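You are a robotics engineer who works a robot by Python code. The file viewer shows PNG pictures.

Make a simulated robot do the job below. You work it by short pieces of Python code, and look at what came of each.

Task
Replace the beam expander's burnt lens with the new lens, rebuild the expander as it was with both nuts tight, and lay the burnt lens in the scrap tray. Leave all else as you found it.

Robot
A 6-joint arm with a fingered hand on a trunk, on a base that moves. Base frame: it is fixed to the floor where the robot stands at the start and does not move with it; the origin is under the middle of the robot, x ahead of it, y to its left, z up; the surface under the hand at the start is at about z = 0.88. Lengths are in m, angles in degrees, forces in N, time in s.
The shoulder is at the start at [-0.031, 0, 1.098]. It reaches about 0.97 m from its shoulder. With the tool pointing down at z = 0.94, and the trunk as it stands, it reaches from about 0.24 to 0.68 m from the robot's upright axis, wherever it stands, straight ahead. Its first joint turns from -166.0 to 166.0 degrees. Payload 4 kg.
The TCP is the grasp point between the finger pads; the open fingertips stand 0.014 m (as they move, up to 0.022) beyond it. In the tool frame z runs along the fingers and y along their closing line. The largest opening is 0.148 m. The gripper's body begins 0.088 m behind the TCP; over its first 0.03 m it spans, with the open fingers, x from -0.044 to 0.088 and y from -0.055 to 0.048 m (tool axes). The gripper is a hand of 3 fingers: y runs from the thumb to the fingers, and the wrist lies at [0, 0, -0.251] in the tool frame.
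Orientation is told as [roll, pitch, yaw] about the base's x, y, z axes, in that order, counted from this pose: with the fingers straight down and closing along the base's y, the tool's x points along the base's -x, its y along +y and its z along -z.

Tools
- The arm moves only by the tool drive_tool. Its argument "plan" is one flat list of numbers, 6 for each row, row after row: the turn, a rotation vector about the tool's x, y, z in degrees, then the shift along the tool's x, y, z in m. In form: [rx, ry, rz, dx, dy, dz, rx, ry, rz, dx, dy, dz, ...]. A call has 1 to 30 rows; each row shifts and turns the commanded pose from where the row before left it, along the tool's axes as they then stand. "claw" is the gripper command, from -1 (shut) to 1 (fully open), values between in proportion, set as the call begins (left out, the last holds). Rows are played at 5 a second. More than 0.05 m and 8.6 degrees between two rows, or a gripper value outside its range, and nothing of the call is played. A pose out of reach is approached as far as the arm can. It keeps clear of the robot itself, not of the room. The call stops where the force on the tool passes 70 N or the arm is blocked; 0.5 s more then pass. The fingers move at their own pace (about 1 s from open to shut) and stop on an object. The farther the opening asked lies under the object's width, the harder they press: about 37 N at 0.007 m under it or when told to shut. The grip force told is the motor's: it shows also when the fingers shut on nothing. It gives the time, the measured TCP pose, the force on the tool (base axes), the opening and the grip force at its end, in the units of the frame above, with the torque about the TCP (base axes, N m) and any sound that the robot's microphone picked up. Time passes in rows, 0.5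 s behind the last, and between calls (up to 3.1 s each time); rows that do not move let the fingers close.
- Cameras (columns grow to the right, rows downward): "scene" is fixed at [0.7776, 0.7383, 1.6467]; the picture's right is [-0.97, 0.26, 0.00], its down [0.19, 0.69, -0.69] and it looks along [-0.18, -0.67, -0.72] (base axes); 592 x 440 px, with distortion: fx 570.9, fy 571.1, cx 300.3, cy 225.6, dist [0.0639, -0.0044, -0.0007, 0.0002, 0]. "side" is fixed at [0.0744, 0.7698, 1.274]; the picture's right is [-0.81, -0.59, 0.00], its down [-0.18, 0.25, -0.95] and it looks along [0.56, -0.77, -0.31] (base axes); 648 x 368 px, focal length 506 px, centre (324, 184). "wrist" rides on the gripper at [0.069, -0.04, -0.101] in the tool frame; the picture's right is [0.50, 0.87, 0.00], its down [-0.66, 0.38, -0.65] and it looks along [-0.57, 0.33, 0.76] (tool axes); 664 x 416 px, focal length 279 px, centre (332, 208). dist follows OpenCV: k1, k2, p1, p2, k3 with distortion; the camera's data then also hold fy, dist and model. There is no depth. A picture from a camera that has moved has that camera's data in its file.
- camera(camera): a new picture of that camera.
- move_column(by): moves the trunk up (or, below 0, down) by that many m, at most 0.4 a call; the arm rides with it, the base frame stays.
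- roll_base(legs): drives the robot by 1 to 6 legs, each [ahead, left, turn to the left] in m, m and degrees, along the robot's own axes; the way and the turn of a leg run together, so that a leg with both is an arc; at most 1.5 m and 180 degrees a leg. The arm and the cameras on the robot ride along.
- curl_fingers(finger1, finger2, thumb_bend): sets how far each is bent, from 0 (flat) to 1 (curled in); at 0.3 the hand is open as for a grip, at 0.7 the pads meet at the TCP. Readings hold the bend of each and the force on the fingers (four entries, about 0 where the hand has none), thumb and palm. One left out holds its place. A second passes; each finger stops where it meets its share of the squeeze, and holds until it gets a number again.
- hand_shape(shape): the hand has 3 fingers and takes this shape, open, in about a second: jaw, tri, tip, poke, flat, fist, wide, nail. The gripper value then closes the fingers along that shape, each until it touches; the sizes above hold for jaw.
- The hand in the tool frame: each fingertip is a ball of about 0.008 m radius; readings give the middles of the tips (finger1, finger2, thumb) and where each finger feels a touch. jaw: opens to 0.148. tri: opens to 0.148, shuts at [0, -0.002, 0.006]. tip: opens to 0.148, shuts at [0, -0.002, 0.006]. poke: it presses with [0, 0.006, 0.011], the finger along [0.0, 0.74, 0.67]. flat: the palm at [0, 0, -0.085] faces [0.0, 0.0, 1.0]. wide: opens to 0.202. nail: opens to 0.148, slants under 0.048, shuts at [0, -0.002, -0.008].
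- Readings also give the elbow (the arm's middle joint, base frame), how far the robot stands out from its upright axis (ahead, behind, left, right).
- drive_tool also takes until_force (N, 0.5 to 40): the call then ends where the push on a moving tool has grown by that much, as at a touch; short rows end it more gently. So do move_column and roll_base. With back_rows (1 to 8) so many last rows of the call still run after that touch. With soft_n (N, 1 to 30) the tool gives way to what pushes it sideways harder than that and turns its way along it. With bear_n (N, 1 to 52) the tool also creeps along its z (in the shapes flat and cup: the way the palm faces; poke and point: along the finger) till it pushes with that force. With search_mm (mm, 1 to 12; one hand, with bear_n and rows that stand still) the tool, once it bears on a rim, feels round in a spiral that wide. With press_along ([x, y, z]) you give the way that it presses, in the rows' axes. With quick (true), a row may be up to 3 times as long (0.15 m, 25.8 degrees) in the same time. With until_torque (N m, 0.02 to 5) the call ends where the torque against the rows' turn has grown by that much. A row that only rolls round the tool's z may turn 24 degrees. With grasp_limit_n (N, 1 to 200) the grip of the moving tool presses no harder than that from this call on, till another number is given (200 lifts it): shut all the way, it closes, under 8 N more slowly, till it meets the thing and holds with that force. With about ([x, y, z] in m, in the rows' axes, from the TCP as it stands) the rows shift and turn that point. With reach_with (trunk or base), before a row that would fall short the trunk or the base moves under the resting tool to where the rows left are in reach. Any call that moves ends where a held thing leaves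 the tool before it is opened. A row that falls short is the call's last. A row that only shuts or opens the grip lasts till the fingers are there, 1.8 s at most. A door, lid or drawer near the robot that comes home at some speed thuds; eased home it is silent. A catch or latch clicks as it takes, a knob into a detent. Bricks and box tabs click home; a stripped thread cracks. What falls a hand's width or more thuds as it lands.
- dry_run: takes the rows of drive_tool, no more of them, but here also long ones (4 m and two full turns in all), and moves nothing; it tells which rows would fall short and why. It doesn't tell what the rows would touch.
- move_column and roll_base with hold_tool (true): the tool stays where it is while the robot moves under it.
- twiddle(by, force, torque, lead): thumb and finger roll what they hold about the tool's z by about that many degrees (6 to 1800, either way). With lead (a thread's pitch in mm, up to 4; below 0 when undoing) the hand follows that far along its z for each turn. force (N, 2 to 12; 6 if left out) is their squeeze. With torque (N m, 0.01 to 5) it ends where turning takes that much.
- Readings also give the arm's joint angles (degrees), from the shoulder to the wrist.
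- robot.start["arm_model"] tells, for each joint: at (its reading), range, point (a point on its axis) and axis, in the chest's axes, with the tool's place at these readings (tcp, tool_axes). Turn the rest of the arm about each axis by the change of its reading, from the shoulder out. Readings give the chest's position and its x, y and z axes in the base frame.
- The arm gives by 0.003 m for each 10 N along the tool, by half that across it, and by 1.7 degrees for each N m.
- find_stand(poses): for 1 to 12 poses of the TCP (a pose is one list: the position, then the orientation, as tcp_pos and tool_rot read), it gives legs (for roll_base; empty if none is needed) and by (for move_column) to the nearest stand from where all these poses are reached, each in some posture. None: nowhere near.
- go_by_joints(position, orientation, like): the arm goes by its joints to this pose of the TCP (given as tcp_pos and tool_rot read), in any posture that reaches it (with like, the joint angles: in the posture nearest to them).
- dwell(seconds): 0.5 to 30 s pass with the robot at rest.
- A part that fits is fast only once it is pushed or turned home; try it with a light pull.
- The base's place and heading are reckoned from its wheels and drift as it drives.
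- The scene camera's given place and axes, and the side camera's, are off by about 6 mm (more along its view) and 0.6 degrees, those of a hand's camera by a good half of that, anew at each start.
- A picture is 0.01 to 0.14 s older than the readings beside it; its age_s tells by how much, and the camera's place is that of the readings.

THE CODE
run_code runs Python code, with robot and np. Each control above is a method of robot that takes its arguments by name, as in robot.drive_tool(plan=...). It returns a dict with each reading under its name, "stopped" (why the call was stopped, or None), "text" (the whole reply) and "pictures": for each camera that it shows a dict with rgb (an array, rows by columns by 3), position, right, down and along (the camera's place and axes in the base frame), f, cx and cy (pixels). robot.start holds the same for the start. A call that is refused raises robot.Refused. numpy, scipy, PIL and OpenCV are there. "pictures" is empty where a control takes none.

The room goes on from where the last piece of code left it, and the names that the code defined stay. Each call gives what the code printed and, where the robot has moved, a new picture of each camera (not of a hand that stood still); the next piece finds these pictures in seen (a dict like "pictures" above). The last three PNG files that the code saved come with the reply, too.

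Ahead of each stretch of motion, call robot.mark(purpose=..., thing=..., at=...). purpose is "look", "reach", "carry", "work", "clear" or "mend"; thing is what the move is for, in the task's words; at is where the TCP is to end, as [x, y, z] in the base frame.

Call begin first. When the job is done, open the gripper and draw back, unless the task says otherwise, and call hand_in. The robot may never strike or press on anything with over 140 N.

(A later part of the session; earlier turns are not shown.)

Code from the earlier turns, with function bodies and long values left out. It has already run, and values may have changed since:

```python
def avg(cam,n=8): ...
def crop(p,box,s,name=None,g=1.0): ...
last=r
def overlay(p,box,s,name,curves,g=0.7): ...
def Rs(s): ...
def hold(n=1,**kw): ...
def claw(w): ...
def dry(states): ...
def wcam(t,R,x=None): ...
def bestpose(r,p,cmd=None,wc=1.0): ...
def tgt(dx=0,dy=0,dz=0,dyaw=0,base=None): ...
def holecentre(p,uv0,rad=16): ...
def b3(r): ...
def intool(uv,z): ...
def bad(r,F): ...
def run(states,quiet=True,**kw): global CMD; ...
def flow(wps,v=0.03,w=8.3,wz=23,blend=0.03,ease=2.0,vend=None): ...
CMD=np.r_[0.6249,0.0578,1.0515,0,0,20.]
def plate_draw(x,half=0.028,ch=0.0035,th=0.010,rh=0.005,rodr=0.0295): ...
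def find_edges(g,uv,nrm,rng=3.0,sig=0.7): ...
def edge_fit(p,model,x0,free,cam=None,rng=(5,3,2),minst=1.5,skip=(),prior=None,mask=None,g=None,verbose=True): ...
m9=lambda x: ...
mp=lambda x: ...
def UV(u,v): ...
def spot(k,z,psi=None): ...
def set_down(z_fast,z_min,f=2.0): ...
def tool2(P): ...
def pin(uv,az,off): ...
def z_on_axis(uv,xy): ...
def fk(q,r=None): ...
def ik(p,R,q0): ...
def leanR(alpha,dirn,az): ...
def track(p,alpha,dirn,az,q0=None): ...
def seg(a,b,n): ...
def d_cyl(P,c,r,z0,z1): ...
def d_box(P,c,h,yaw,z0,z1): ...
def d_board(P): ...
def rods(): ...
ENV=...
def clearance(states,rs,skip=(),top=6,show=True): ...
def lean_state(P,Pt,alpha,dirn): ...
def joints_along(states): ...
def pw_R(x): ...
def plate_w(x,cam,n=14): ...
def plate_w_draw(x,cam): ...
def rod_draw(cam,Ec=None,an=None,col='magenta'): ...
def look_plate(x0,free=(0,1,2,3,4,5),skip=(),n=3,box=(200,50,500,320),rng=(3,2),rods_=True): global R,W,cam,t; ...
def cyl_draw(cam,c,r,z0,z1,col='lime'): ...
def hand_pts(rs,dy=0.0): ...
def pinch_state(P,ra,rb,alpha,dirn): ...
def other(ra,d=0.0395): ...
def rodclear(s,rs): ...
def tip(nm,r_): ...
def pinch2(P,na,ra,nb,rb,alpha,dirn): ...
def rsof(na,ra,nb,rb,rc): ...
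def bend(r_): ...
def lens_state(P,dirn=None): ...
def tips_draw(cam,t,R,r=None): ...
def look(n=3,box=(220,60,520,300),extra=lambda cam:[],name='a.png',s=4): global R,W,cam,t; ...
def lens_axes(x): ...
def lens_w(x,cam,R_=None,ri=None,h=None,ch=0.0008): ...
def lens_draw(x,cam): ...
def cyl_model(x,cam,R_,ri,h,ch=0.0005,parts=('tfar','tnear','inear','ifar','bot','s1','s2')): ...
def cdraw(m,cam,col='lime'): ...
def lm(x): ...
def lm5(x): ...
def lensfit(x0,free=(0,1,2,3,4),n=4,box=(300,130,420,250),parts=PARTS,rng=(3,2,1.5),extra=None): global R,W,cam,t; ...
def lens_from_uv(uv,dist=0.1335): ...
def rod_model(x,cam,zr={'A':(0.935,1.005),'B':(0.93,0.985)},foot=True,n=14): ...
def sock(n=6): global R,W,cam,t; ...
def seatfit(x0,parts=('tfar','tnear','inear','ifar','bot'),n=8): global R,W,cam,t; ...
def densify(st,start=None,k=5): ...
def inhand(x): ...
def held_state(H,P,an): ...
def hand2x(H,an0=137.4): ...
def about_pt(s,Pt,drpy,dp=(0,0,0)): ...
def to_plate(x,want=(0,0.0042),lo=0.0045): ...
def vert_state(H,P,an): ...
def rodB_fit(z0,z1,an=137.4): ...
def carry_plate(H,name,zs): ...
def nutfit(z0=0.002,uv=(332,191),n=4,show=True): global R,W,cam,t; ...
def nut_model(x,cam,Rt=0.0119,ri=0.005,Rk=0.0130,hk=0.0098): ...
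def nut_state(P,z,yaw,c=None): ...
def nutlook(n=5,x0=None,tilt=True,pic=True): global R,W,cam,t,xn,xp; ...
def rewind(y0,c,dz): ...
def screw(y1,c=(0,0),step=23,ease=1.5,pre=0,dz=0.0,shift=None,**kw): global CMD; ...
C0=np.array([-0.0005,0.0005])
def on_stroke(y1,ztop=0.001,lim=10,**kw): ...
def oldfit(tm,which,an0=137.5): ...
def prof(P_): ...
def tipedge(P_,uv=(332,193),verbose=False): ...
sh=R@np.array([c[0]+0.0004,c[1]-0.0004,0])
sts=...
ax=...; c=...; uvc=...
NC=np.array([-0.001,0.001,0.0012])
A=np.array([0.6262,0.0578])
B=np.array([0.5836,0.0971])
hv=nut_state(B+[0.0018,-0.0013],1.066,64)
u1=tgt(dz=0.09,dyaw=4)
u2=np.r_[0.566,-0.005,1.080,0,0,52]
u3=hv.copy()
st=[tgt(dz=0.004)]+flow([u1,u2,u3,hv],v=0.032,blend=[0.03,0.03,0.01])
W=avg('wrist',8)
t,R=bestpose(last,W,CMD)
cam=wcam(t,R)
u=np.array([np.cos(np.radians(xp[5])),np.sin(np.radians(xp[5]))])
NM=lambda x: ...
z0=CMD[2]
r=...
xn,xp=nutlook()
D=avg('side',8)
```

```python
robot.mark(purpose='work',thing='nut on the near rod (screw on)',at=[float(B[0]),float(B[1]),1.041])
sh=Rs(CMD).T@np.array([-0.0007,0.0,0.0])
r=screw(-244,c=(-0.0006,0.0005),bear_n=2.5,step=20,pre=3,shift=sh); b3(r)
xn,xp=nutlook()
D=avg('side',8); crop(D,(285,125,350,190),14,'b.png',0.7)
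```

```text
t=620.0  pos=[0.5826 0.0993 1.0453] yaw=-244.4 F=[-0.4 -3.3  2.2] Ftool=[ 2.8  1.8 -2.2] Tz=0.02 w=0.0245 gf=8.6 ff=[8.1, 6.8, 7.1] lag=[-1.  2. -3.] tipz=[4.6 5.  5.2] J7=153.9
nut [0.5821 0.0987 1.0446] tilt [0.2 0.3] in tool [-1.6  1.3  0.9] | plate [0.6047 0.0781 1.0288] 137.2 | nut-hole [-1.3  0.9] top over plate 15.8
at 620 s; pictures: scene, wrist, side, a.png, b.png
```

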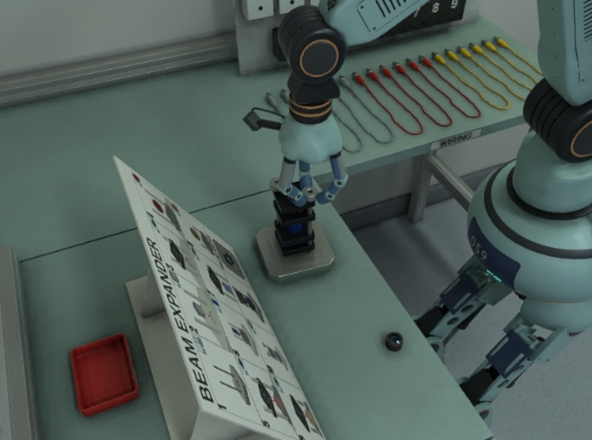

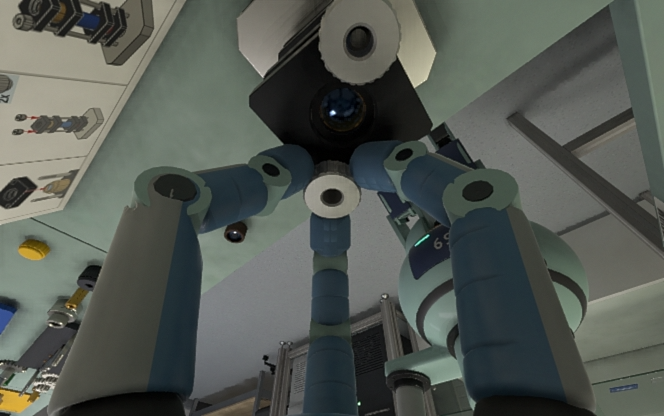

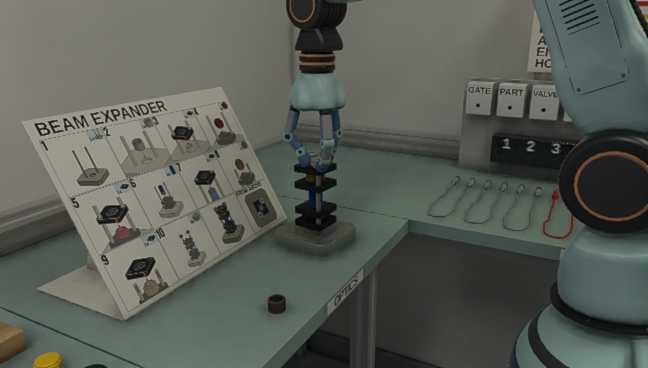

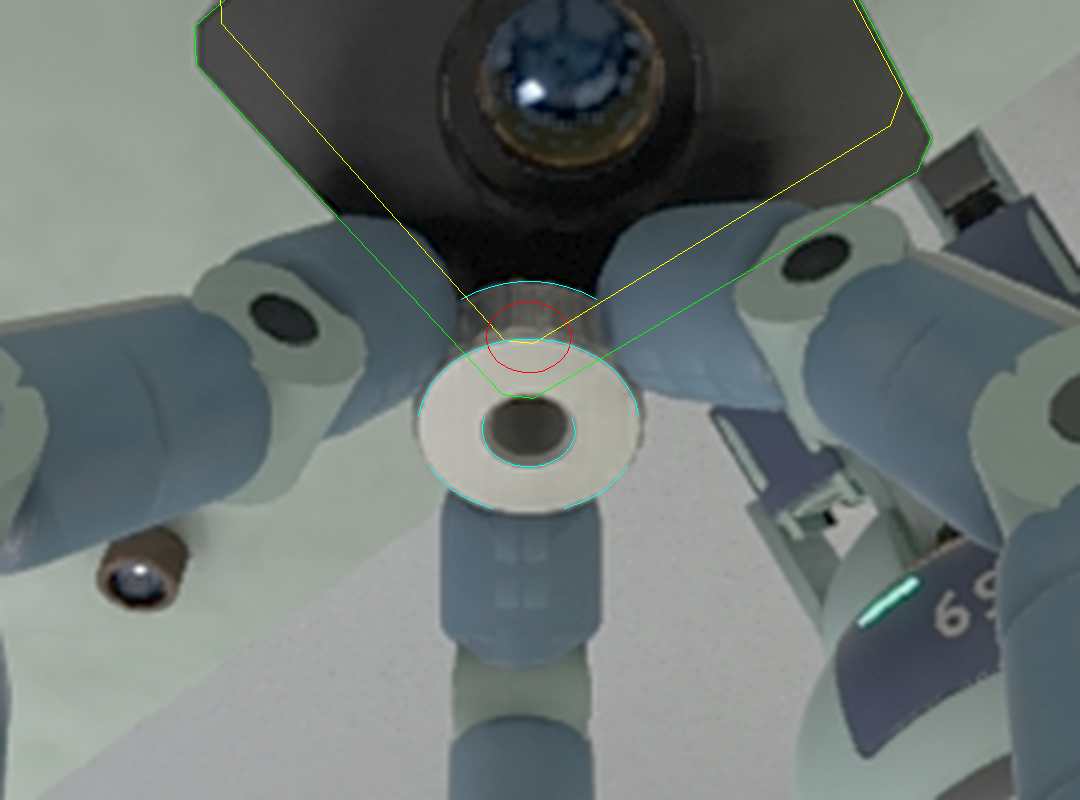

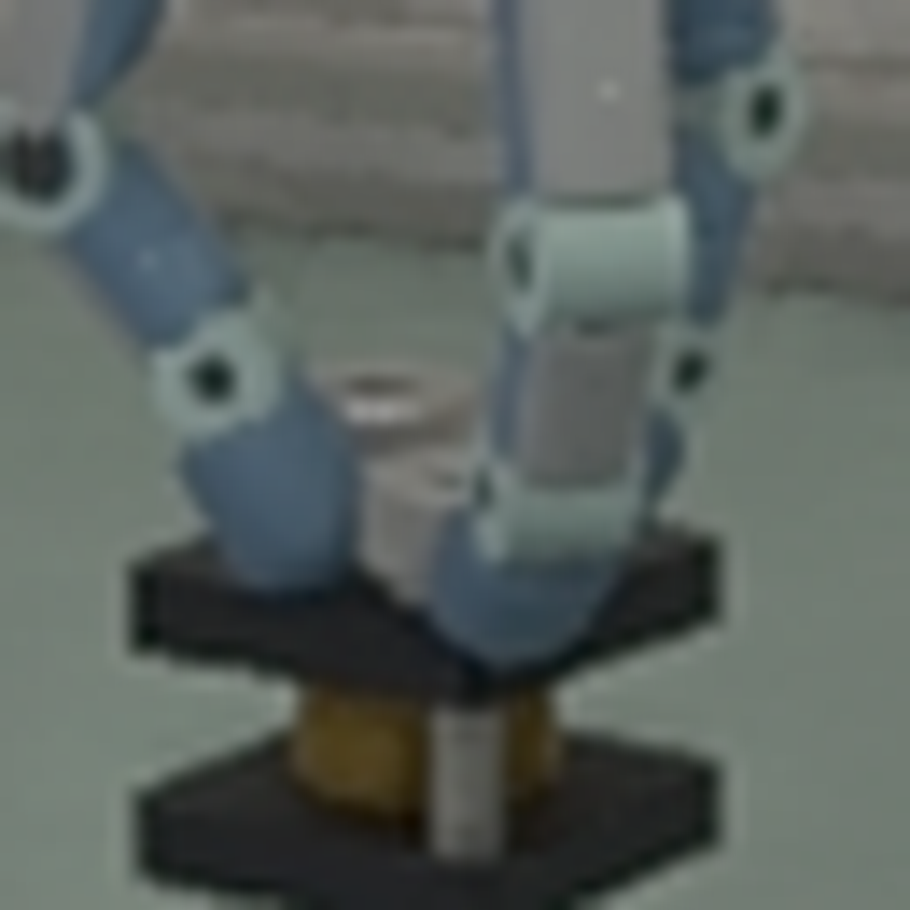

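```python
import inspect
cin=R.T@(xn[:3]-t); print(cin)
robot.mark(purpose="work",thing="nut on the near rod",at=[0.583,0.0975,1.045])
r=rewind(64,C0,dz=0.0008); b3(r)
nutlook()
```

```text
[-0.0016  0.0013  0.0009]
t=623.3  pos=[0.5823 0.0968 1.0468] yaw=64.1 F=[0.1 0.4 0.2] Ftool=[-0.4  0.1 -0.2] Tz=0.0 w=0.0365 gf=0.1 ff=[0.1, 0.0, 0.0] lag=[-2. -1. -0.] tipz=[6.  5.8 5.2] J7=-154.7
nut [0.5828 0.0975 1.0452] tilt [ 0.1 -0.7] in tool [-0.7  1.   1.7] | plate [0.6042 0.0762 1.0302] 137.0 | nut-hole [-0.2  1.6] top over plate 14.9
at 623 s; pictures: scene, wrist, side, a.png
```

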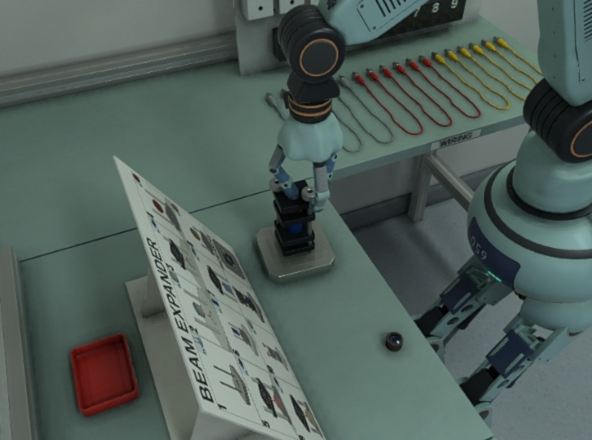

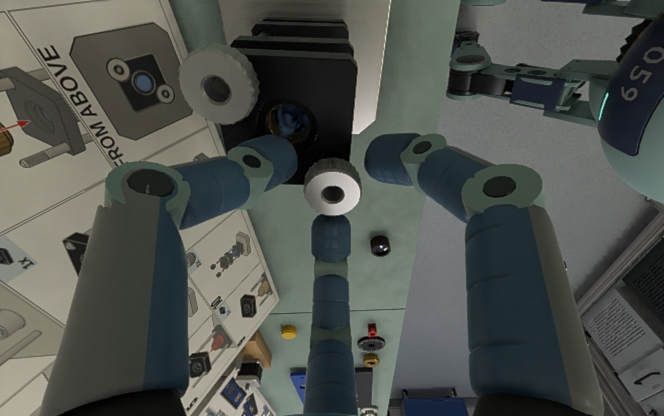

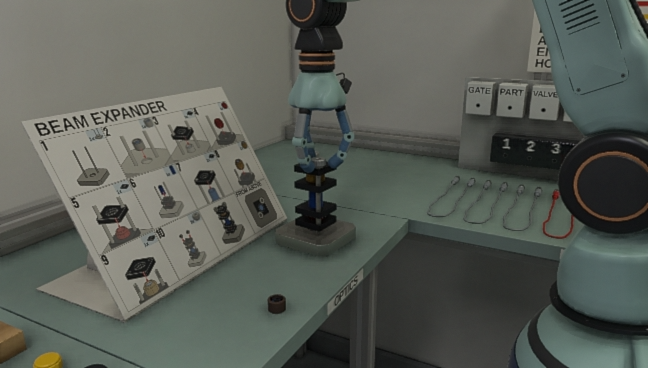

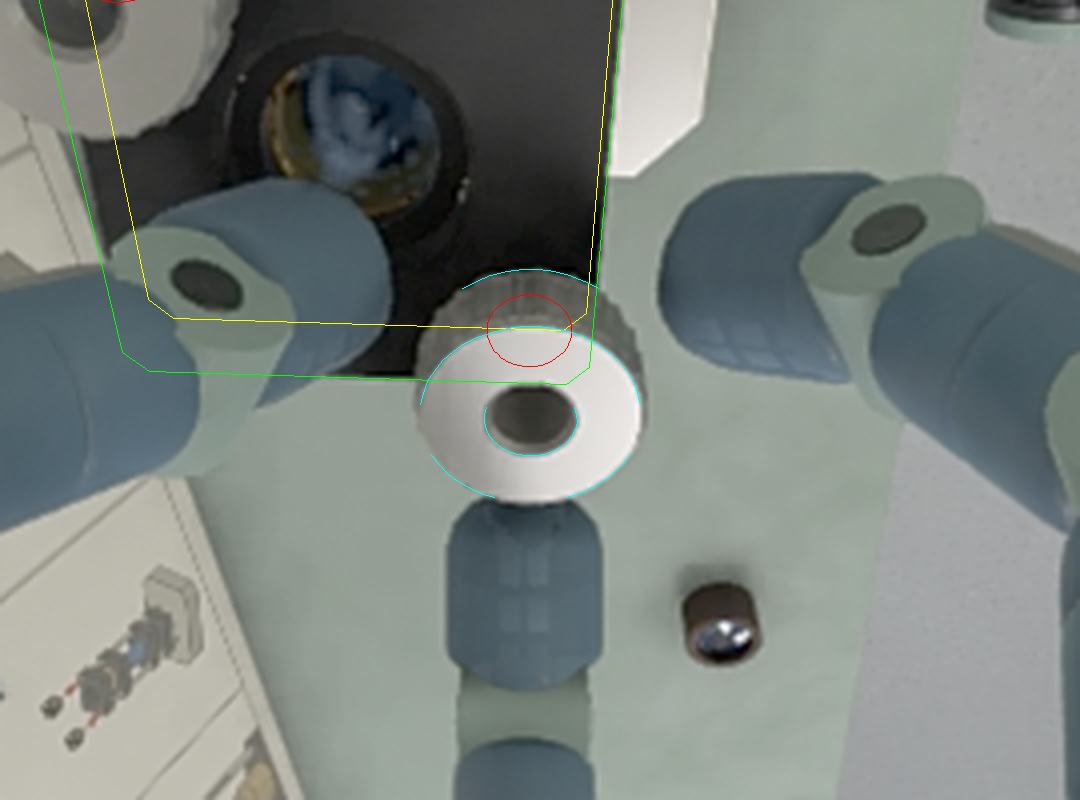

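```python
print(tipedge(W))
r,F=on_stroke(-244,ztop=0.001,until_torque=0.12)
nutlook()
```

```text
(np.float64(-5.72), np.float64(7.54), np.float64(8.69), np.float64(-13.26), np.float64(-14.41))
t=627.4  pos=[0.5824 0.0977 1.0436] yaw=-244.2 F=[-1.1 -1.3 -0.6] Ftool=[0.7 1.6 0.6] Tz=0.01 w=0.0234 gf=7.2 ff=[7.0, 6.1, 6.1] lag=[-2.  4. -1.] tipz=[6.1 4.9 5.3] J7=153.6
nut [0.5821 0.0981 1.0437] tilt [-0.3  0.3] in tool [-1.4  1.1  0.7] | plate [0.6046 0.0775 1.0284] 137.6 | nut-hole [-1.1  1.1] top over plate 15.2
at 627 s; pictures: scene, wrist, side, a.png
```

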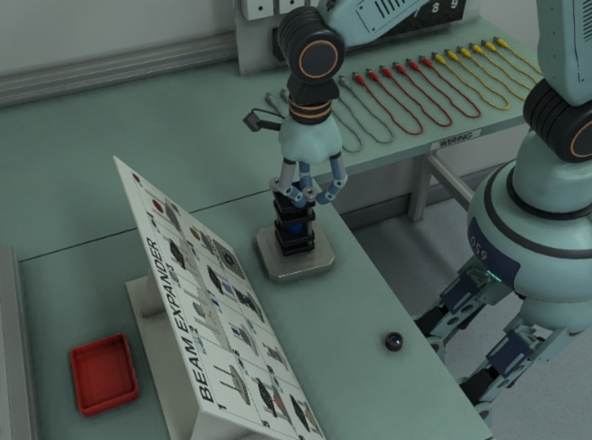

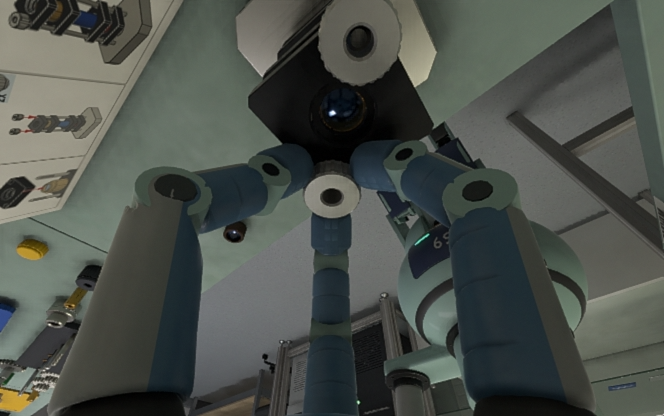

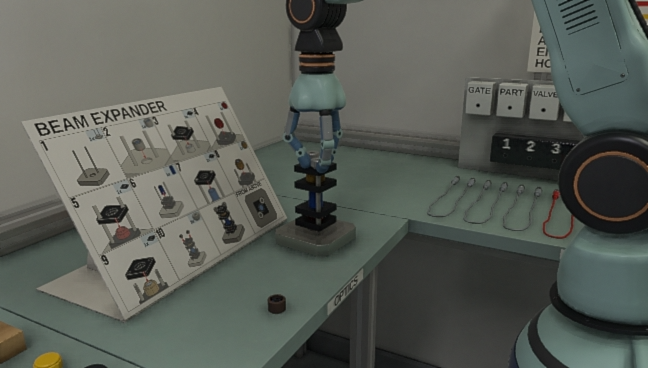

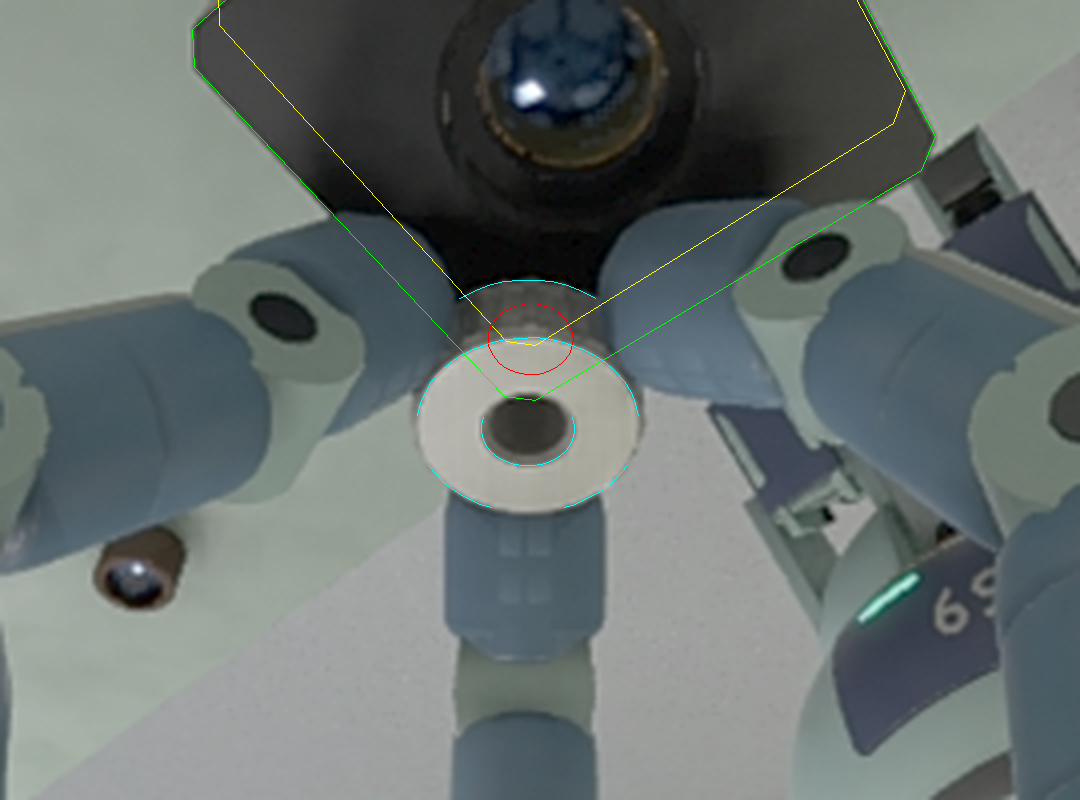

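```python
r=rewind(64,C0,dz=0.0008); b3(r)
nutlook(); print(tipedge(W)); Wb=W
if abs((R.T@(xn[:3]-t))[:2]).max()<0.003 and 1.042<xn[2]<1.0455:
    r,F=on_stroke(-244,ztop=0.0012,until_torque=0.12)
    nutlook()
```

```text
t=630.8  pos=[0.5816 0.0984 1.0441] yaw=63.7 F=[-0.1 -0.8  0.2] Ftool=[ 0.8 -0.3 -0.2] Tz=-0.04 w=0.0369 gf=0.1 ff=[0.0, 0.0, 0.0] lag=[-0.  1.  0.] tipz=[5.9 6.1 4.6] J7=-154.5
nut [0.5821 0.0982 1.0434] tilt [ 0.1 -0.6] in tool [-0.4  0.8  1.6] | plate [0.6035 0.0766 1.0298] 137.0 | nut-hole [-0.2  1.8] top over plate 13.6
(np.float64(-2.48), np.float64(6.18), np.float64(9.08), np.float64(-8.66), np.float64(-11.57))
t=635.3  pos=[0.5817 0.0977 1.0436] yaw=-244.5 F=[ 0.4 -0.8  0.7] Ftool=[ 0.9 -0.  -0.7] Tz=0.02 w=0.0234 gf=6.7 ff=[7.0, 5.7, 5.9] lag=[-4. -6.  0.] tipz=[5.9 5.1 4.2] J7=153.7
nut [0.5817 0.0974 1.0424] tilt [0.1 0.1] in tool [-0.5  1.2  1.7] | plate [0.6052 0.077  1.0286] 136.5 | nut-hole [-2.5  0.5] top over plate 13.8
at 635 s; pictures: scene, wrist, side, a.png
```

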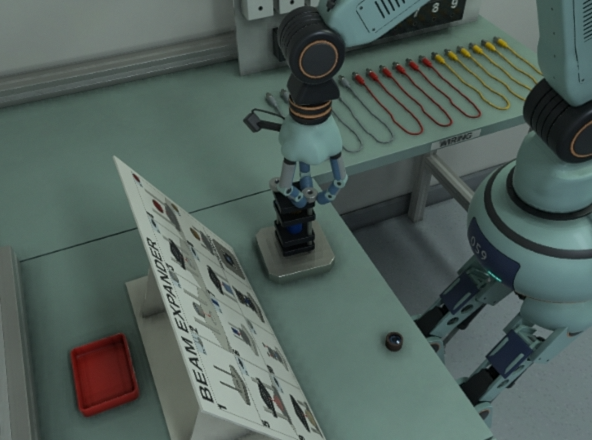

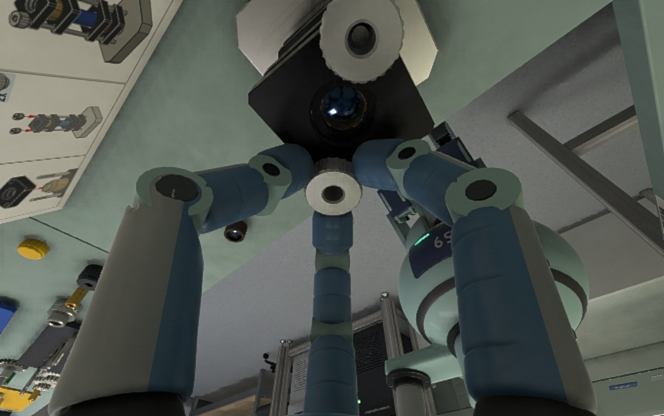

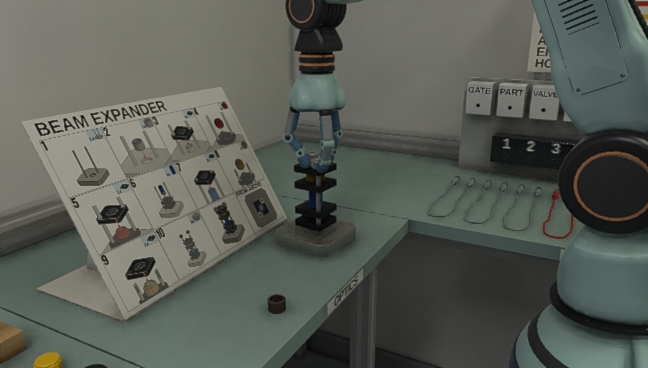

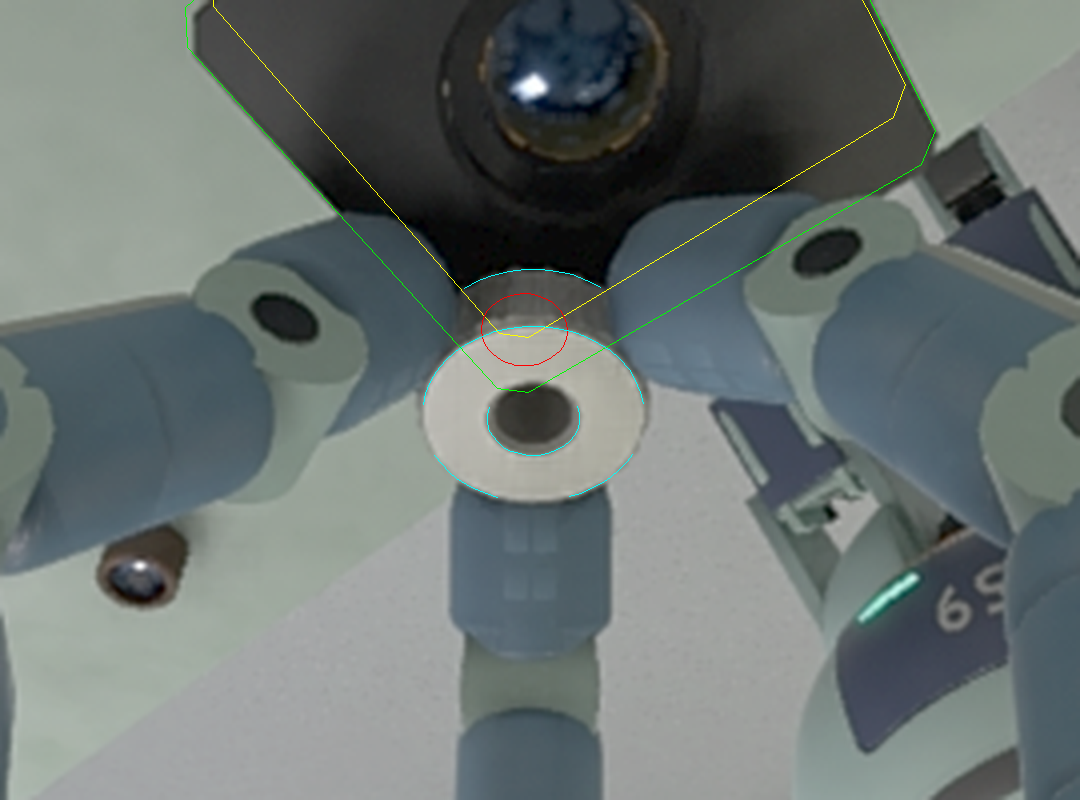

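```python
print(CMD)
r=rewind(64,C0,dz=0.0012); b3(r)
nutlook(); print(tipedge(W)); Wb=W
```

```text
[   0.5839    0.0963    1.0437    0.        0.     -244.    ]
t=638.8  pos=[0.582  0.0991 1.0455] yaw=63.7 F=[-0.5 -0.2 -0.5] Ftool=[0.4 0.4 0.5] Tz=0.03 w=0.0361 gf=0.0 ff=[0.0, 0.1, 0.0] lag=[ 1. -1. -0.] tipz=[6.7 5.6 6.6] J7=-154.2
nut [0.583  0.0988 1.0416] tilt [-0.2 -0.3] in tool [-1.2  0.3  3.9] | plate [0.6044 0.0776 1.0278] 136.7 | nut-hole [-0.2  1.3] top over plate 13.8
(np.float64(-5.69), np.float64(7.5), np.float64(8.56), np.float64(-13.2), np.float64(-14.25))
at 639 s; pictures: scene, wrist, side, a.png
```

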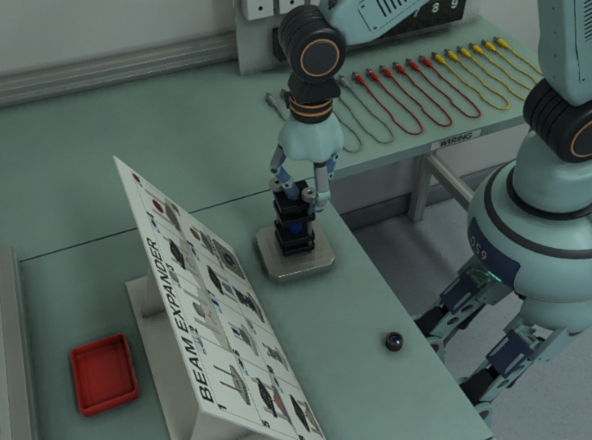

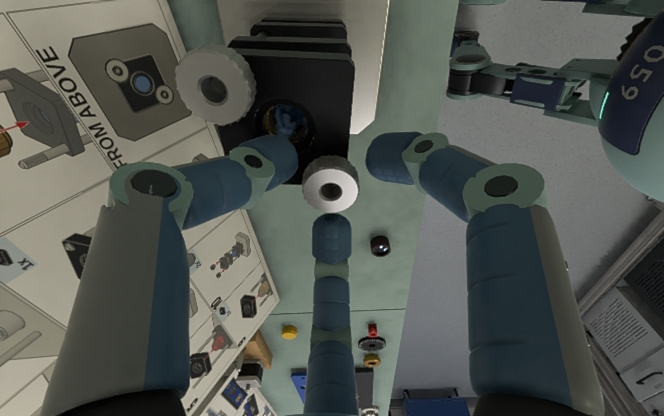

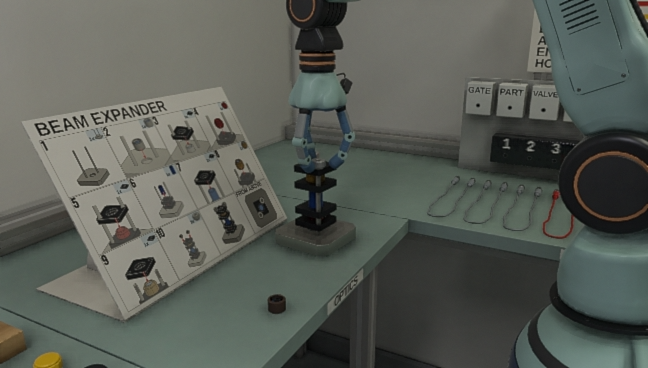

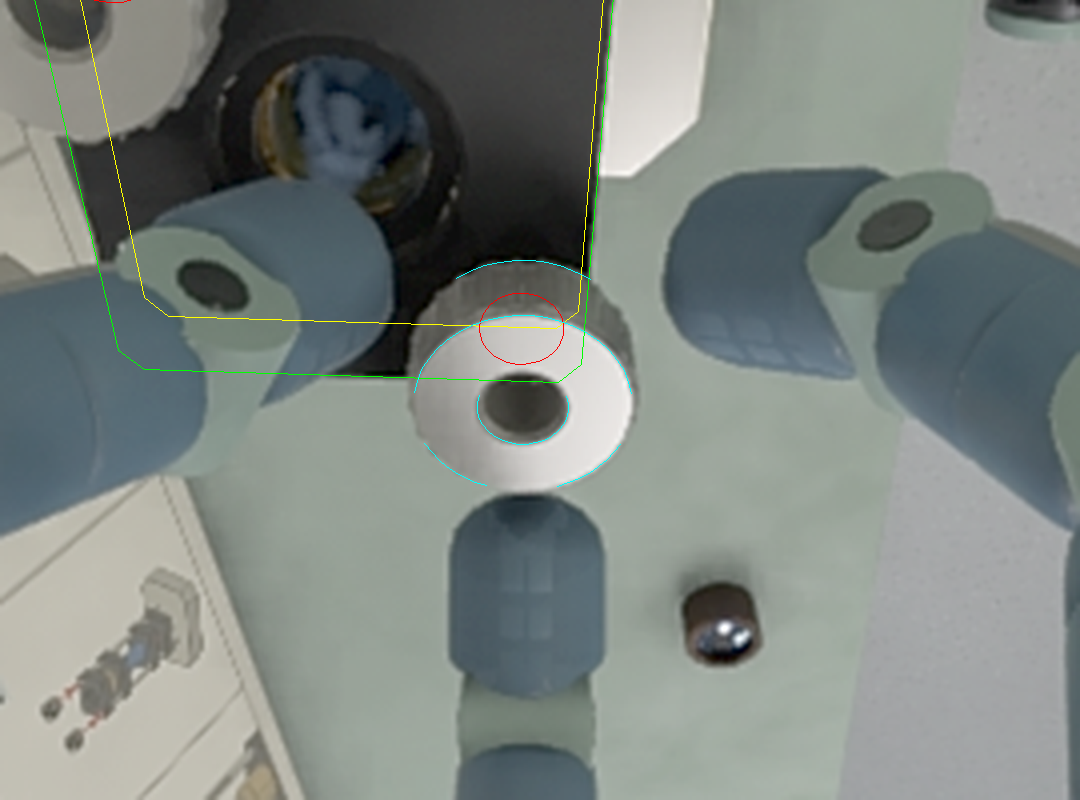

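```python
r,F=on_stroke(-244,ztop=0.0024,until_torque=0.12)
nutlook(); print(tipedge(W))
```

```text
t=642.6  pos=[0.5835 0.0987 1.0417] yaw=-244.6 F=[-1.4 -5.3 -0.5] Ftool=[4.2 3.5 0.5] Tz=0.08 w=0.0233 gf=10.2 ff=[12.2, 9.4, 7.8] lag=[-1. -5.  1.] tipz=[5.3 5.2 4.8] J7=154.2
nut [0.5819 0.0985 1.0409] tilt [-0.5  0.3] in tool [-1.7  1.7  1.5] | plate [0.6054 0.0782 1.0275] 137.1 | nut-hole [-2.3  0.6] top over plate 13.5
(np.float64(-5.32), np.float64(6.28), np.float64(9.21), np.float64(-11.61), np.float64(-14.53))
at 643 s; pictures: scene, wrist, side, a.png
```

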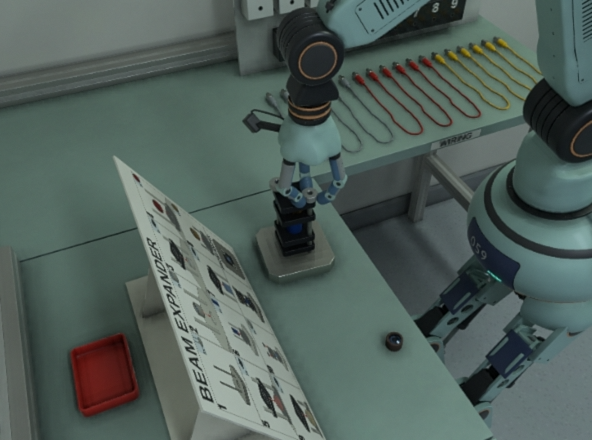

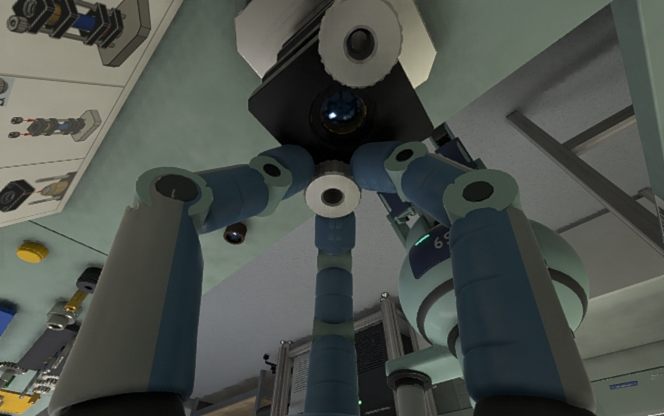

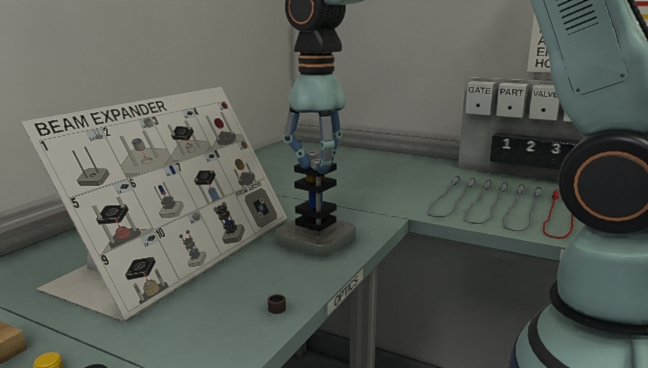

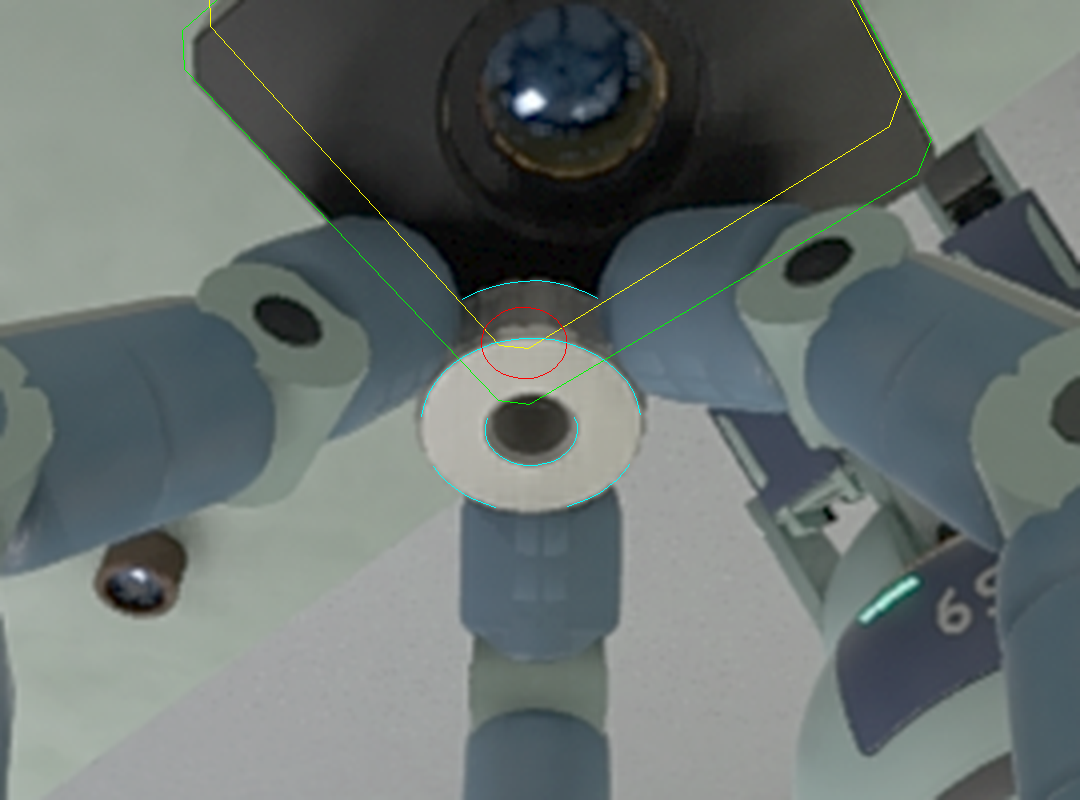

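```python
print(CMD)
r=screw(64,c=C0,pre=1,shift=np.array([0.0005,0.0005,-0.0018]),dz=0.0005,claw=claw(0.036)); b3(r)
nutlook(); print(tipedge(W)); Wb=W; print(CMD)
```

```text
[   0.5844    0.0968    1.0421    0.        0.     -244.    ]
t=646.1  pos=[0.5821 0.0987 1.0436] yaw=64.1 F=[-0.2  0.7  0.2] Ftool=[-0.5  0.5 -0.2] Tz=-0.02 w=0.0371 gf=0.0 ff=[0.1, 0.0, 0.1] lag=[-0. -1.  1.] tipz=[6.1 5.2 6.1] J7=-154.5
nut [0.5828 0.0984 1.041 ] tilt [-0.3 -0.2] in tool [-0.6  0.3  3.3] | plate [0.6038 0.0772 1.0281] 136.8 | nut-hole [0.1 1.4] top over plate 12.9
(np.float64(-5.14), np.float64(7.52), np.float64(8.64), np.float64(-12.66), np.float64(-13.78))
[ 0.5837  0.0957  1.0444  0.      0.     64.    ]
at 646 s; pictures: scene, wrist, side, a.png
```

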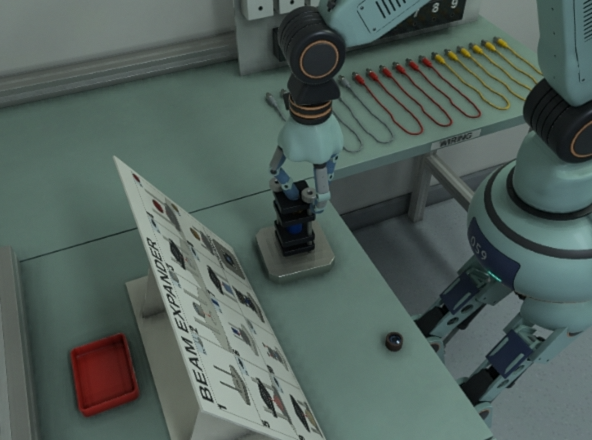

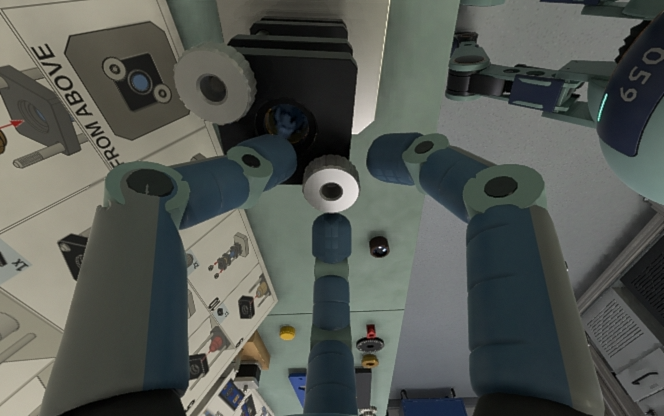

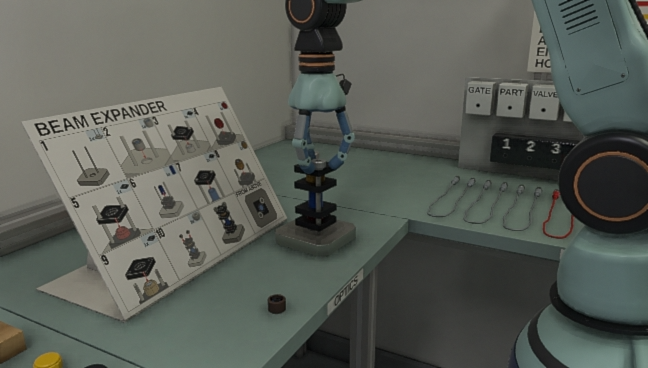

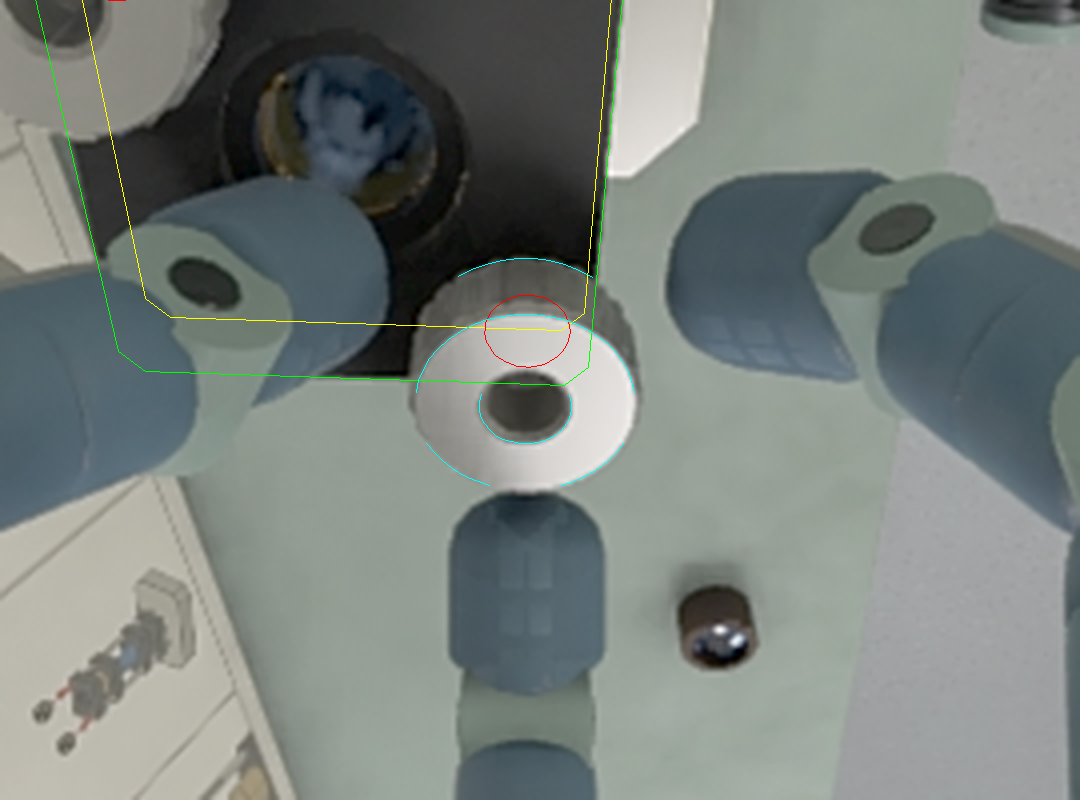

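```python
r,F=on_stroke(-244,ztop=0.0033,until_torque=0.12)
nutlook(); print(tipedge(W)); print(CMD)
```

```text
resynced [   0.5832    0.0989    1.0424    0.        0.     -243.9   ]
t=650.7 stopped in row 17: the torque grew by the amount asked; the commanded pose is now the measured one pos=[0.5832 0.0989 1.0424] yaw=-243.9 F=[-0.8  0.2 -0.3] Ftool=[-0.5  0.6  0.3] Tz=0.13 w=0.0255 gf=9.9 ff=[8.4, 7.4, 8.7] lag=[-2. -4. -0.] tipz=[5.4 4.8 5.2] J7=153.5
nut [0.5819 0.0993 1.0401] tilt [-0.1  0.3] in tool [-0.8  0.9  2.5] | plate [0.6052 0.0758 1.0274] 137.0 | nut-hole [-2.1  3.8] top over plate 12.7
(np.float64(-3.49), np.float64(6.37), np.float64(9.31), np.float64(-9.86), np.float64(-12.8))
[   0.5832    0.0989    1.0424    0.        0.     -243.9   ]
at 651 s; pictures: scene, wrist, side, a.png
```

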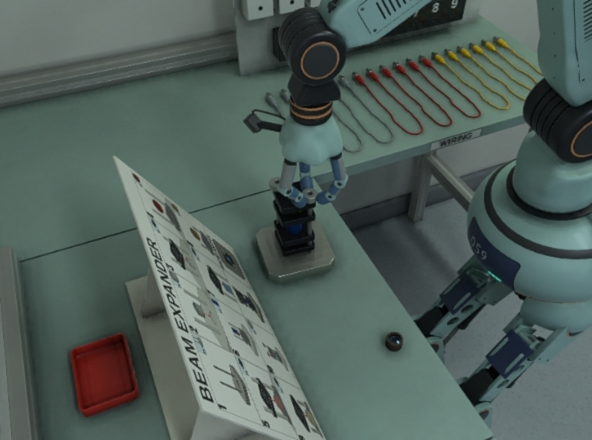

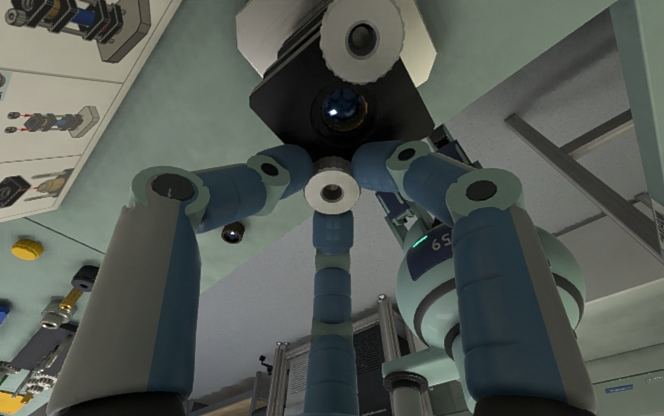

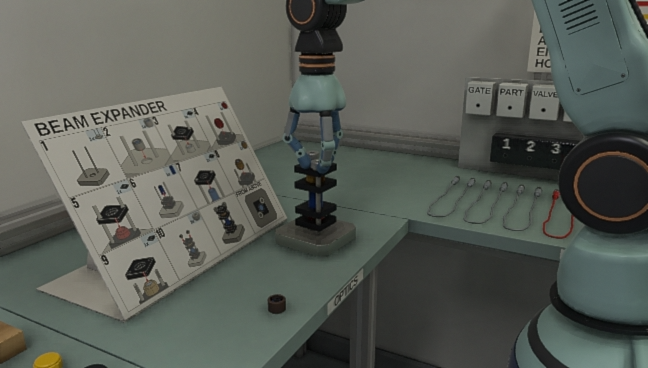

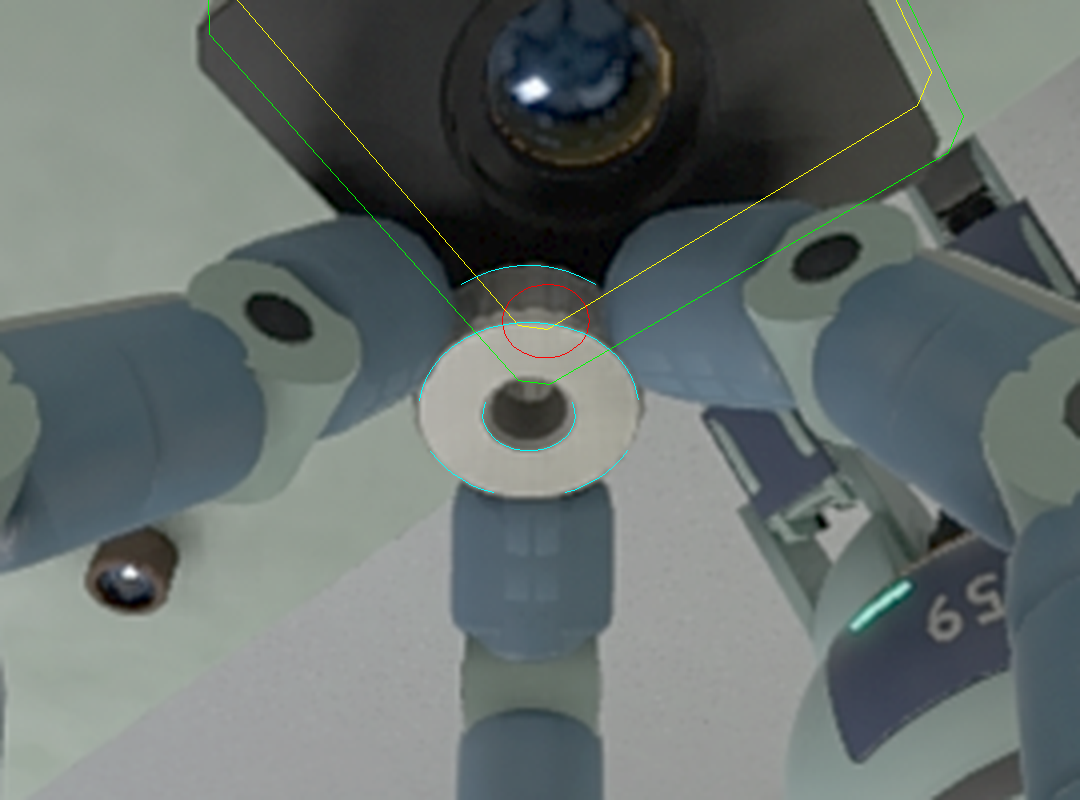

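```python
tallyB=1540
A=np.array([0.6260,0.0577]); yA=20
sA=np.r_[A,1.0448,0,0,yA]; sA[:2]-=(Rs(sA)@np.r_[C0,0])[:2]
robot.mark(purpose="reach",thing="nut on the far rod",at=[float(v) for v in sA[:3]])
s0=CMD.copy()
sts=[tgt(dz=0.002)]
zs=[0.005,0.010,0.015,0.020,0.024,0.026,0.027]; ys=[8,28,51,74,97,120,143]
sts+=[tgt(dz=z,dyaw=y) for z,y in zip(zs,ys)]
top=sts[-1].copy()
n=7
for k in range(1,n+1):
    u=0.5-0.5*np.cos(np.pi*k/n); s=top.copy(); s[:2]=top[:2]+(sA[:2]-top[:2])*u; s[5]=top[5]+8.2*k; s[2]=top[2]+0.002*np.sin(np.pi*k/n); sts.append(s)
t2=sts[-1].copy()
for z,f in zip([1.064,1.057,1.050,1.046,1.0448],[0.36,0.72,0.93,1.0,1.0]):
    s=t2.copy(); s[2]=z; s[5]=t2[5]+(yA-t2[5])*f; sts.append(s)
print(np.array(sts).round(4))
print(dry(sts))
```

```text
[[   0.5832    0.0989    1.0444    0.        0.     -243.9   ]
 [   0.5832    0.0989    1.0474    0.        0.     -235.9   ]
 [   0.5832    0.0989    1.0524    0.        0.     -215.9   ]
 [   0.5832    0.0989    1.0574    0.        0.     -192.9   ]
 [   0.5832    0.0989    1.0624    0.        0.     -169.9   ]
 [   0.5832    0.0989    1.0664    0.        0.     -146.9   ]
 [   0.5832    0.0989    1.0684    0.        0.     -123.9   ]
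 [   0.5832    0.0989    1.0694    0.        0.     -100.9   ]
 [   0.5853    0.0968    1.0703    0.        0.      -92.7   ]
 [   0.5912    0.091     1.071     0.        0.      -84.5   ]
 [   0.5997    0.0826    1.0713    0.        0.      -76.3   ]
 [   0.6092    0.0733    1.0713    0.        0.      -68.1   ]
 [   0.6177    0.0649    1.071     0.        0.      -59.9   ]
 [   0.6236    0.0591    1.0703    0.        0.      -51.7   ]
 [   0.6257    0.0571    1.0694    0.        0.      -43.5   ]
 [   0.6257    0.0571    1.064     0.        0.      -20.64  ]
 [   0.6257    0.0571    1.057     0.        0.        2.22  ]
 [   0.6257    0.0571    1.05      0.        0.       15.555 ]
 [   0.6257    0.0571    1.046     0.        0.       20.    ]
 [   0.6257    0.0571    1.0448    0.        0.       20.    ]]
every row is in reach
fingertips at the last pose, as now bent (base frame): [[0.607, 0.059, 1.04], [0.636, 0.071, 1.04], [0.631, 0.039, 1.04]]
None
at 651 s; pictures: scene, wrist, side
```

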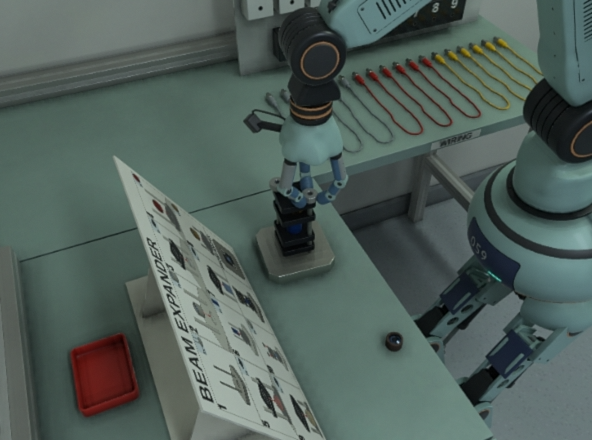

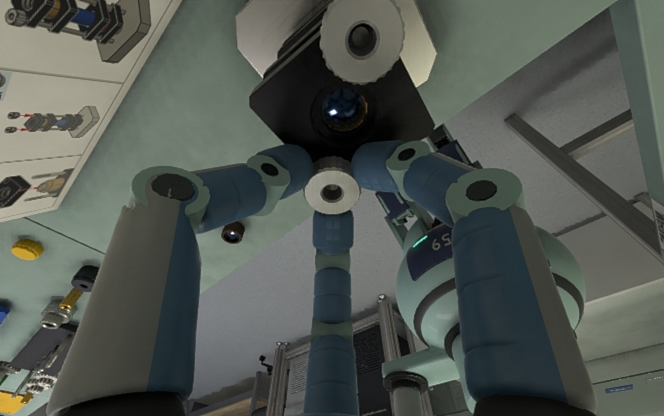

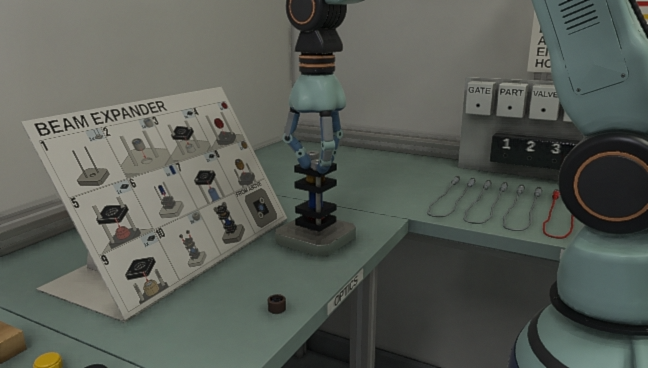

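```python
r=run(sts,claw=claw(0.038)); b3(r)
nutlook(); print(tipedge(W)); print(CMD)
```

```text
Traceback (most recent call last):
  File "code247", line 1, in <module>
    r=run(sts,claw=claw(0.038)); b3(r)
  File "code89", line 7, in run
    r=robot.drive_tool(plan=rows_from(ch),**kw)
Refused: row 3 steps farther than a row can; nothing moved
at 651 s; pictures: scene, wrist, side
```

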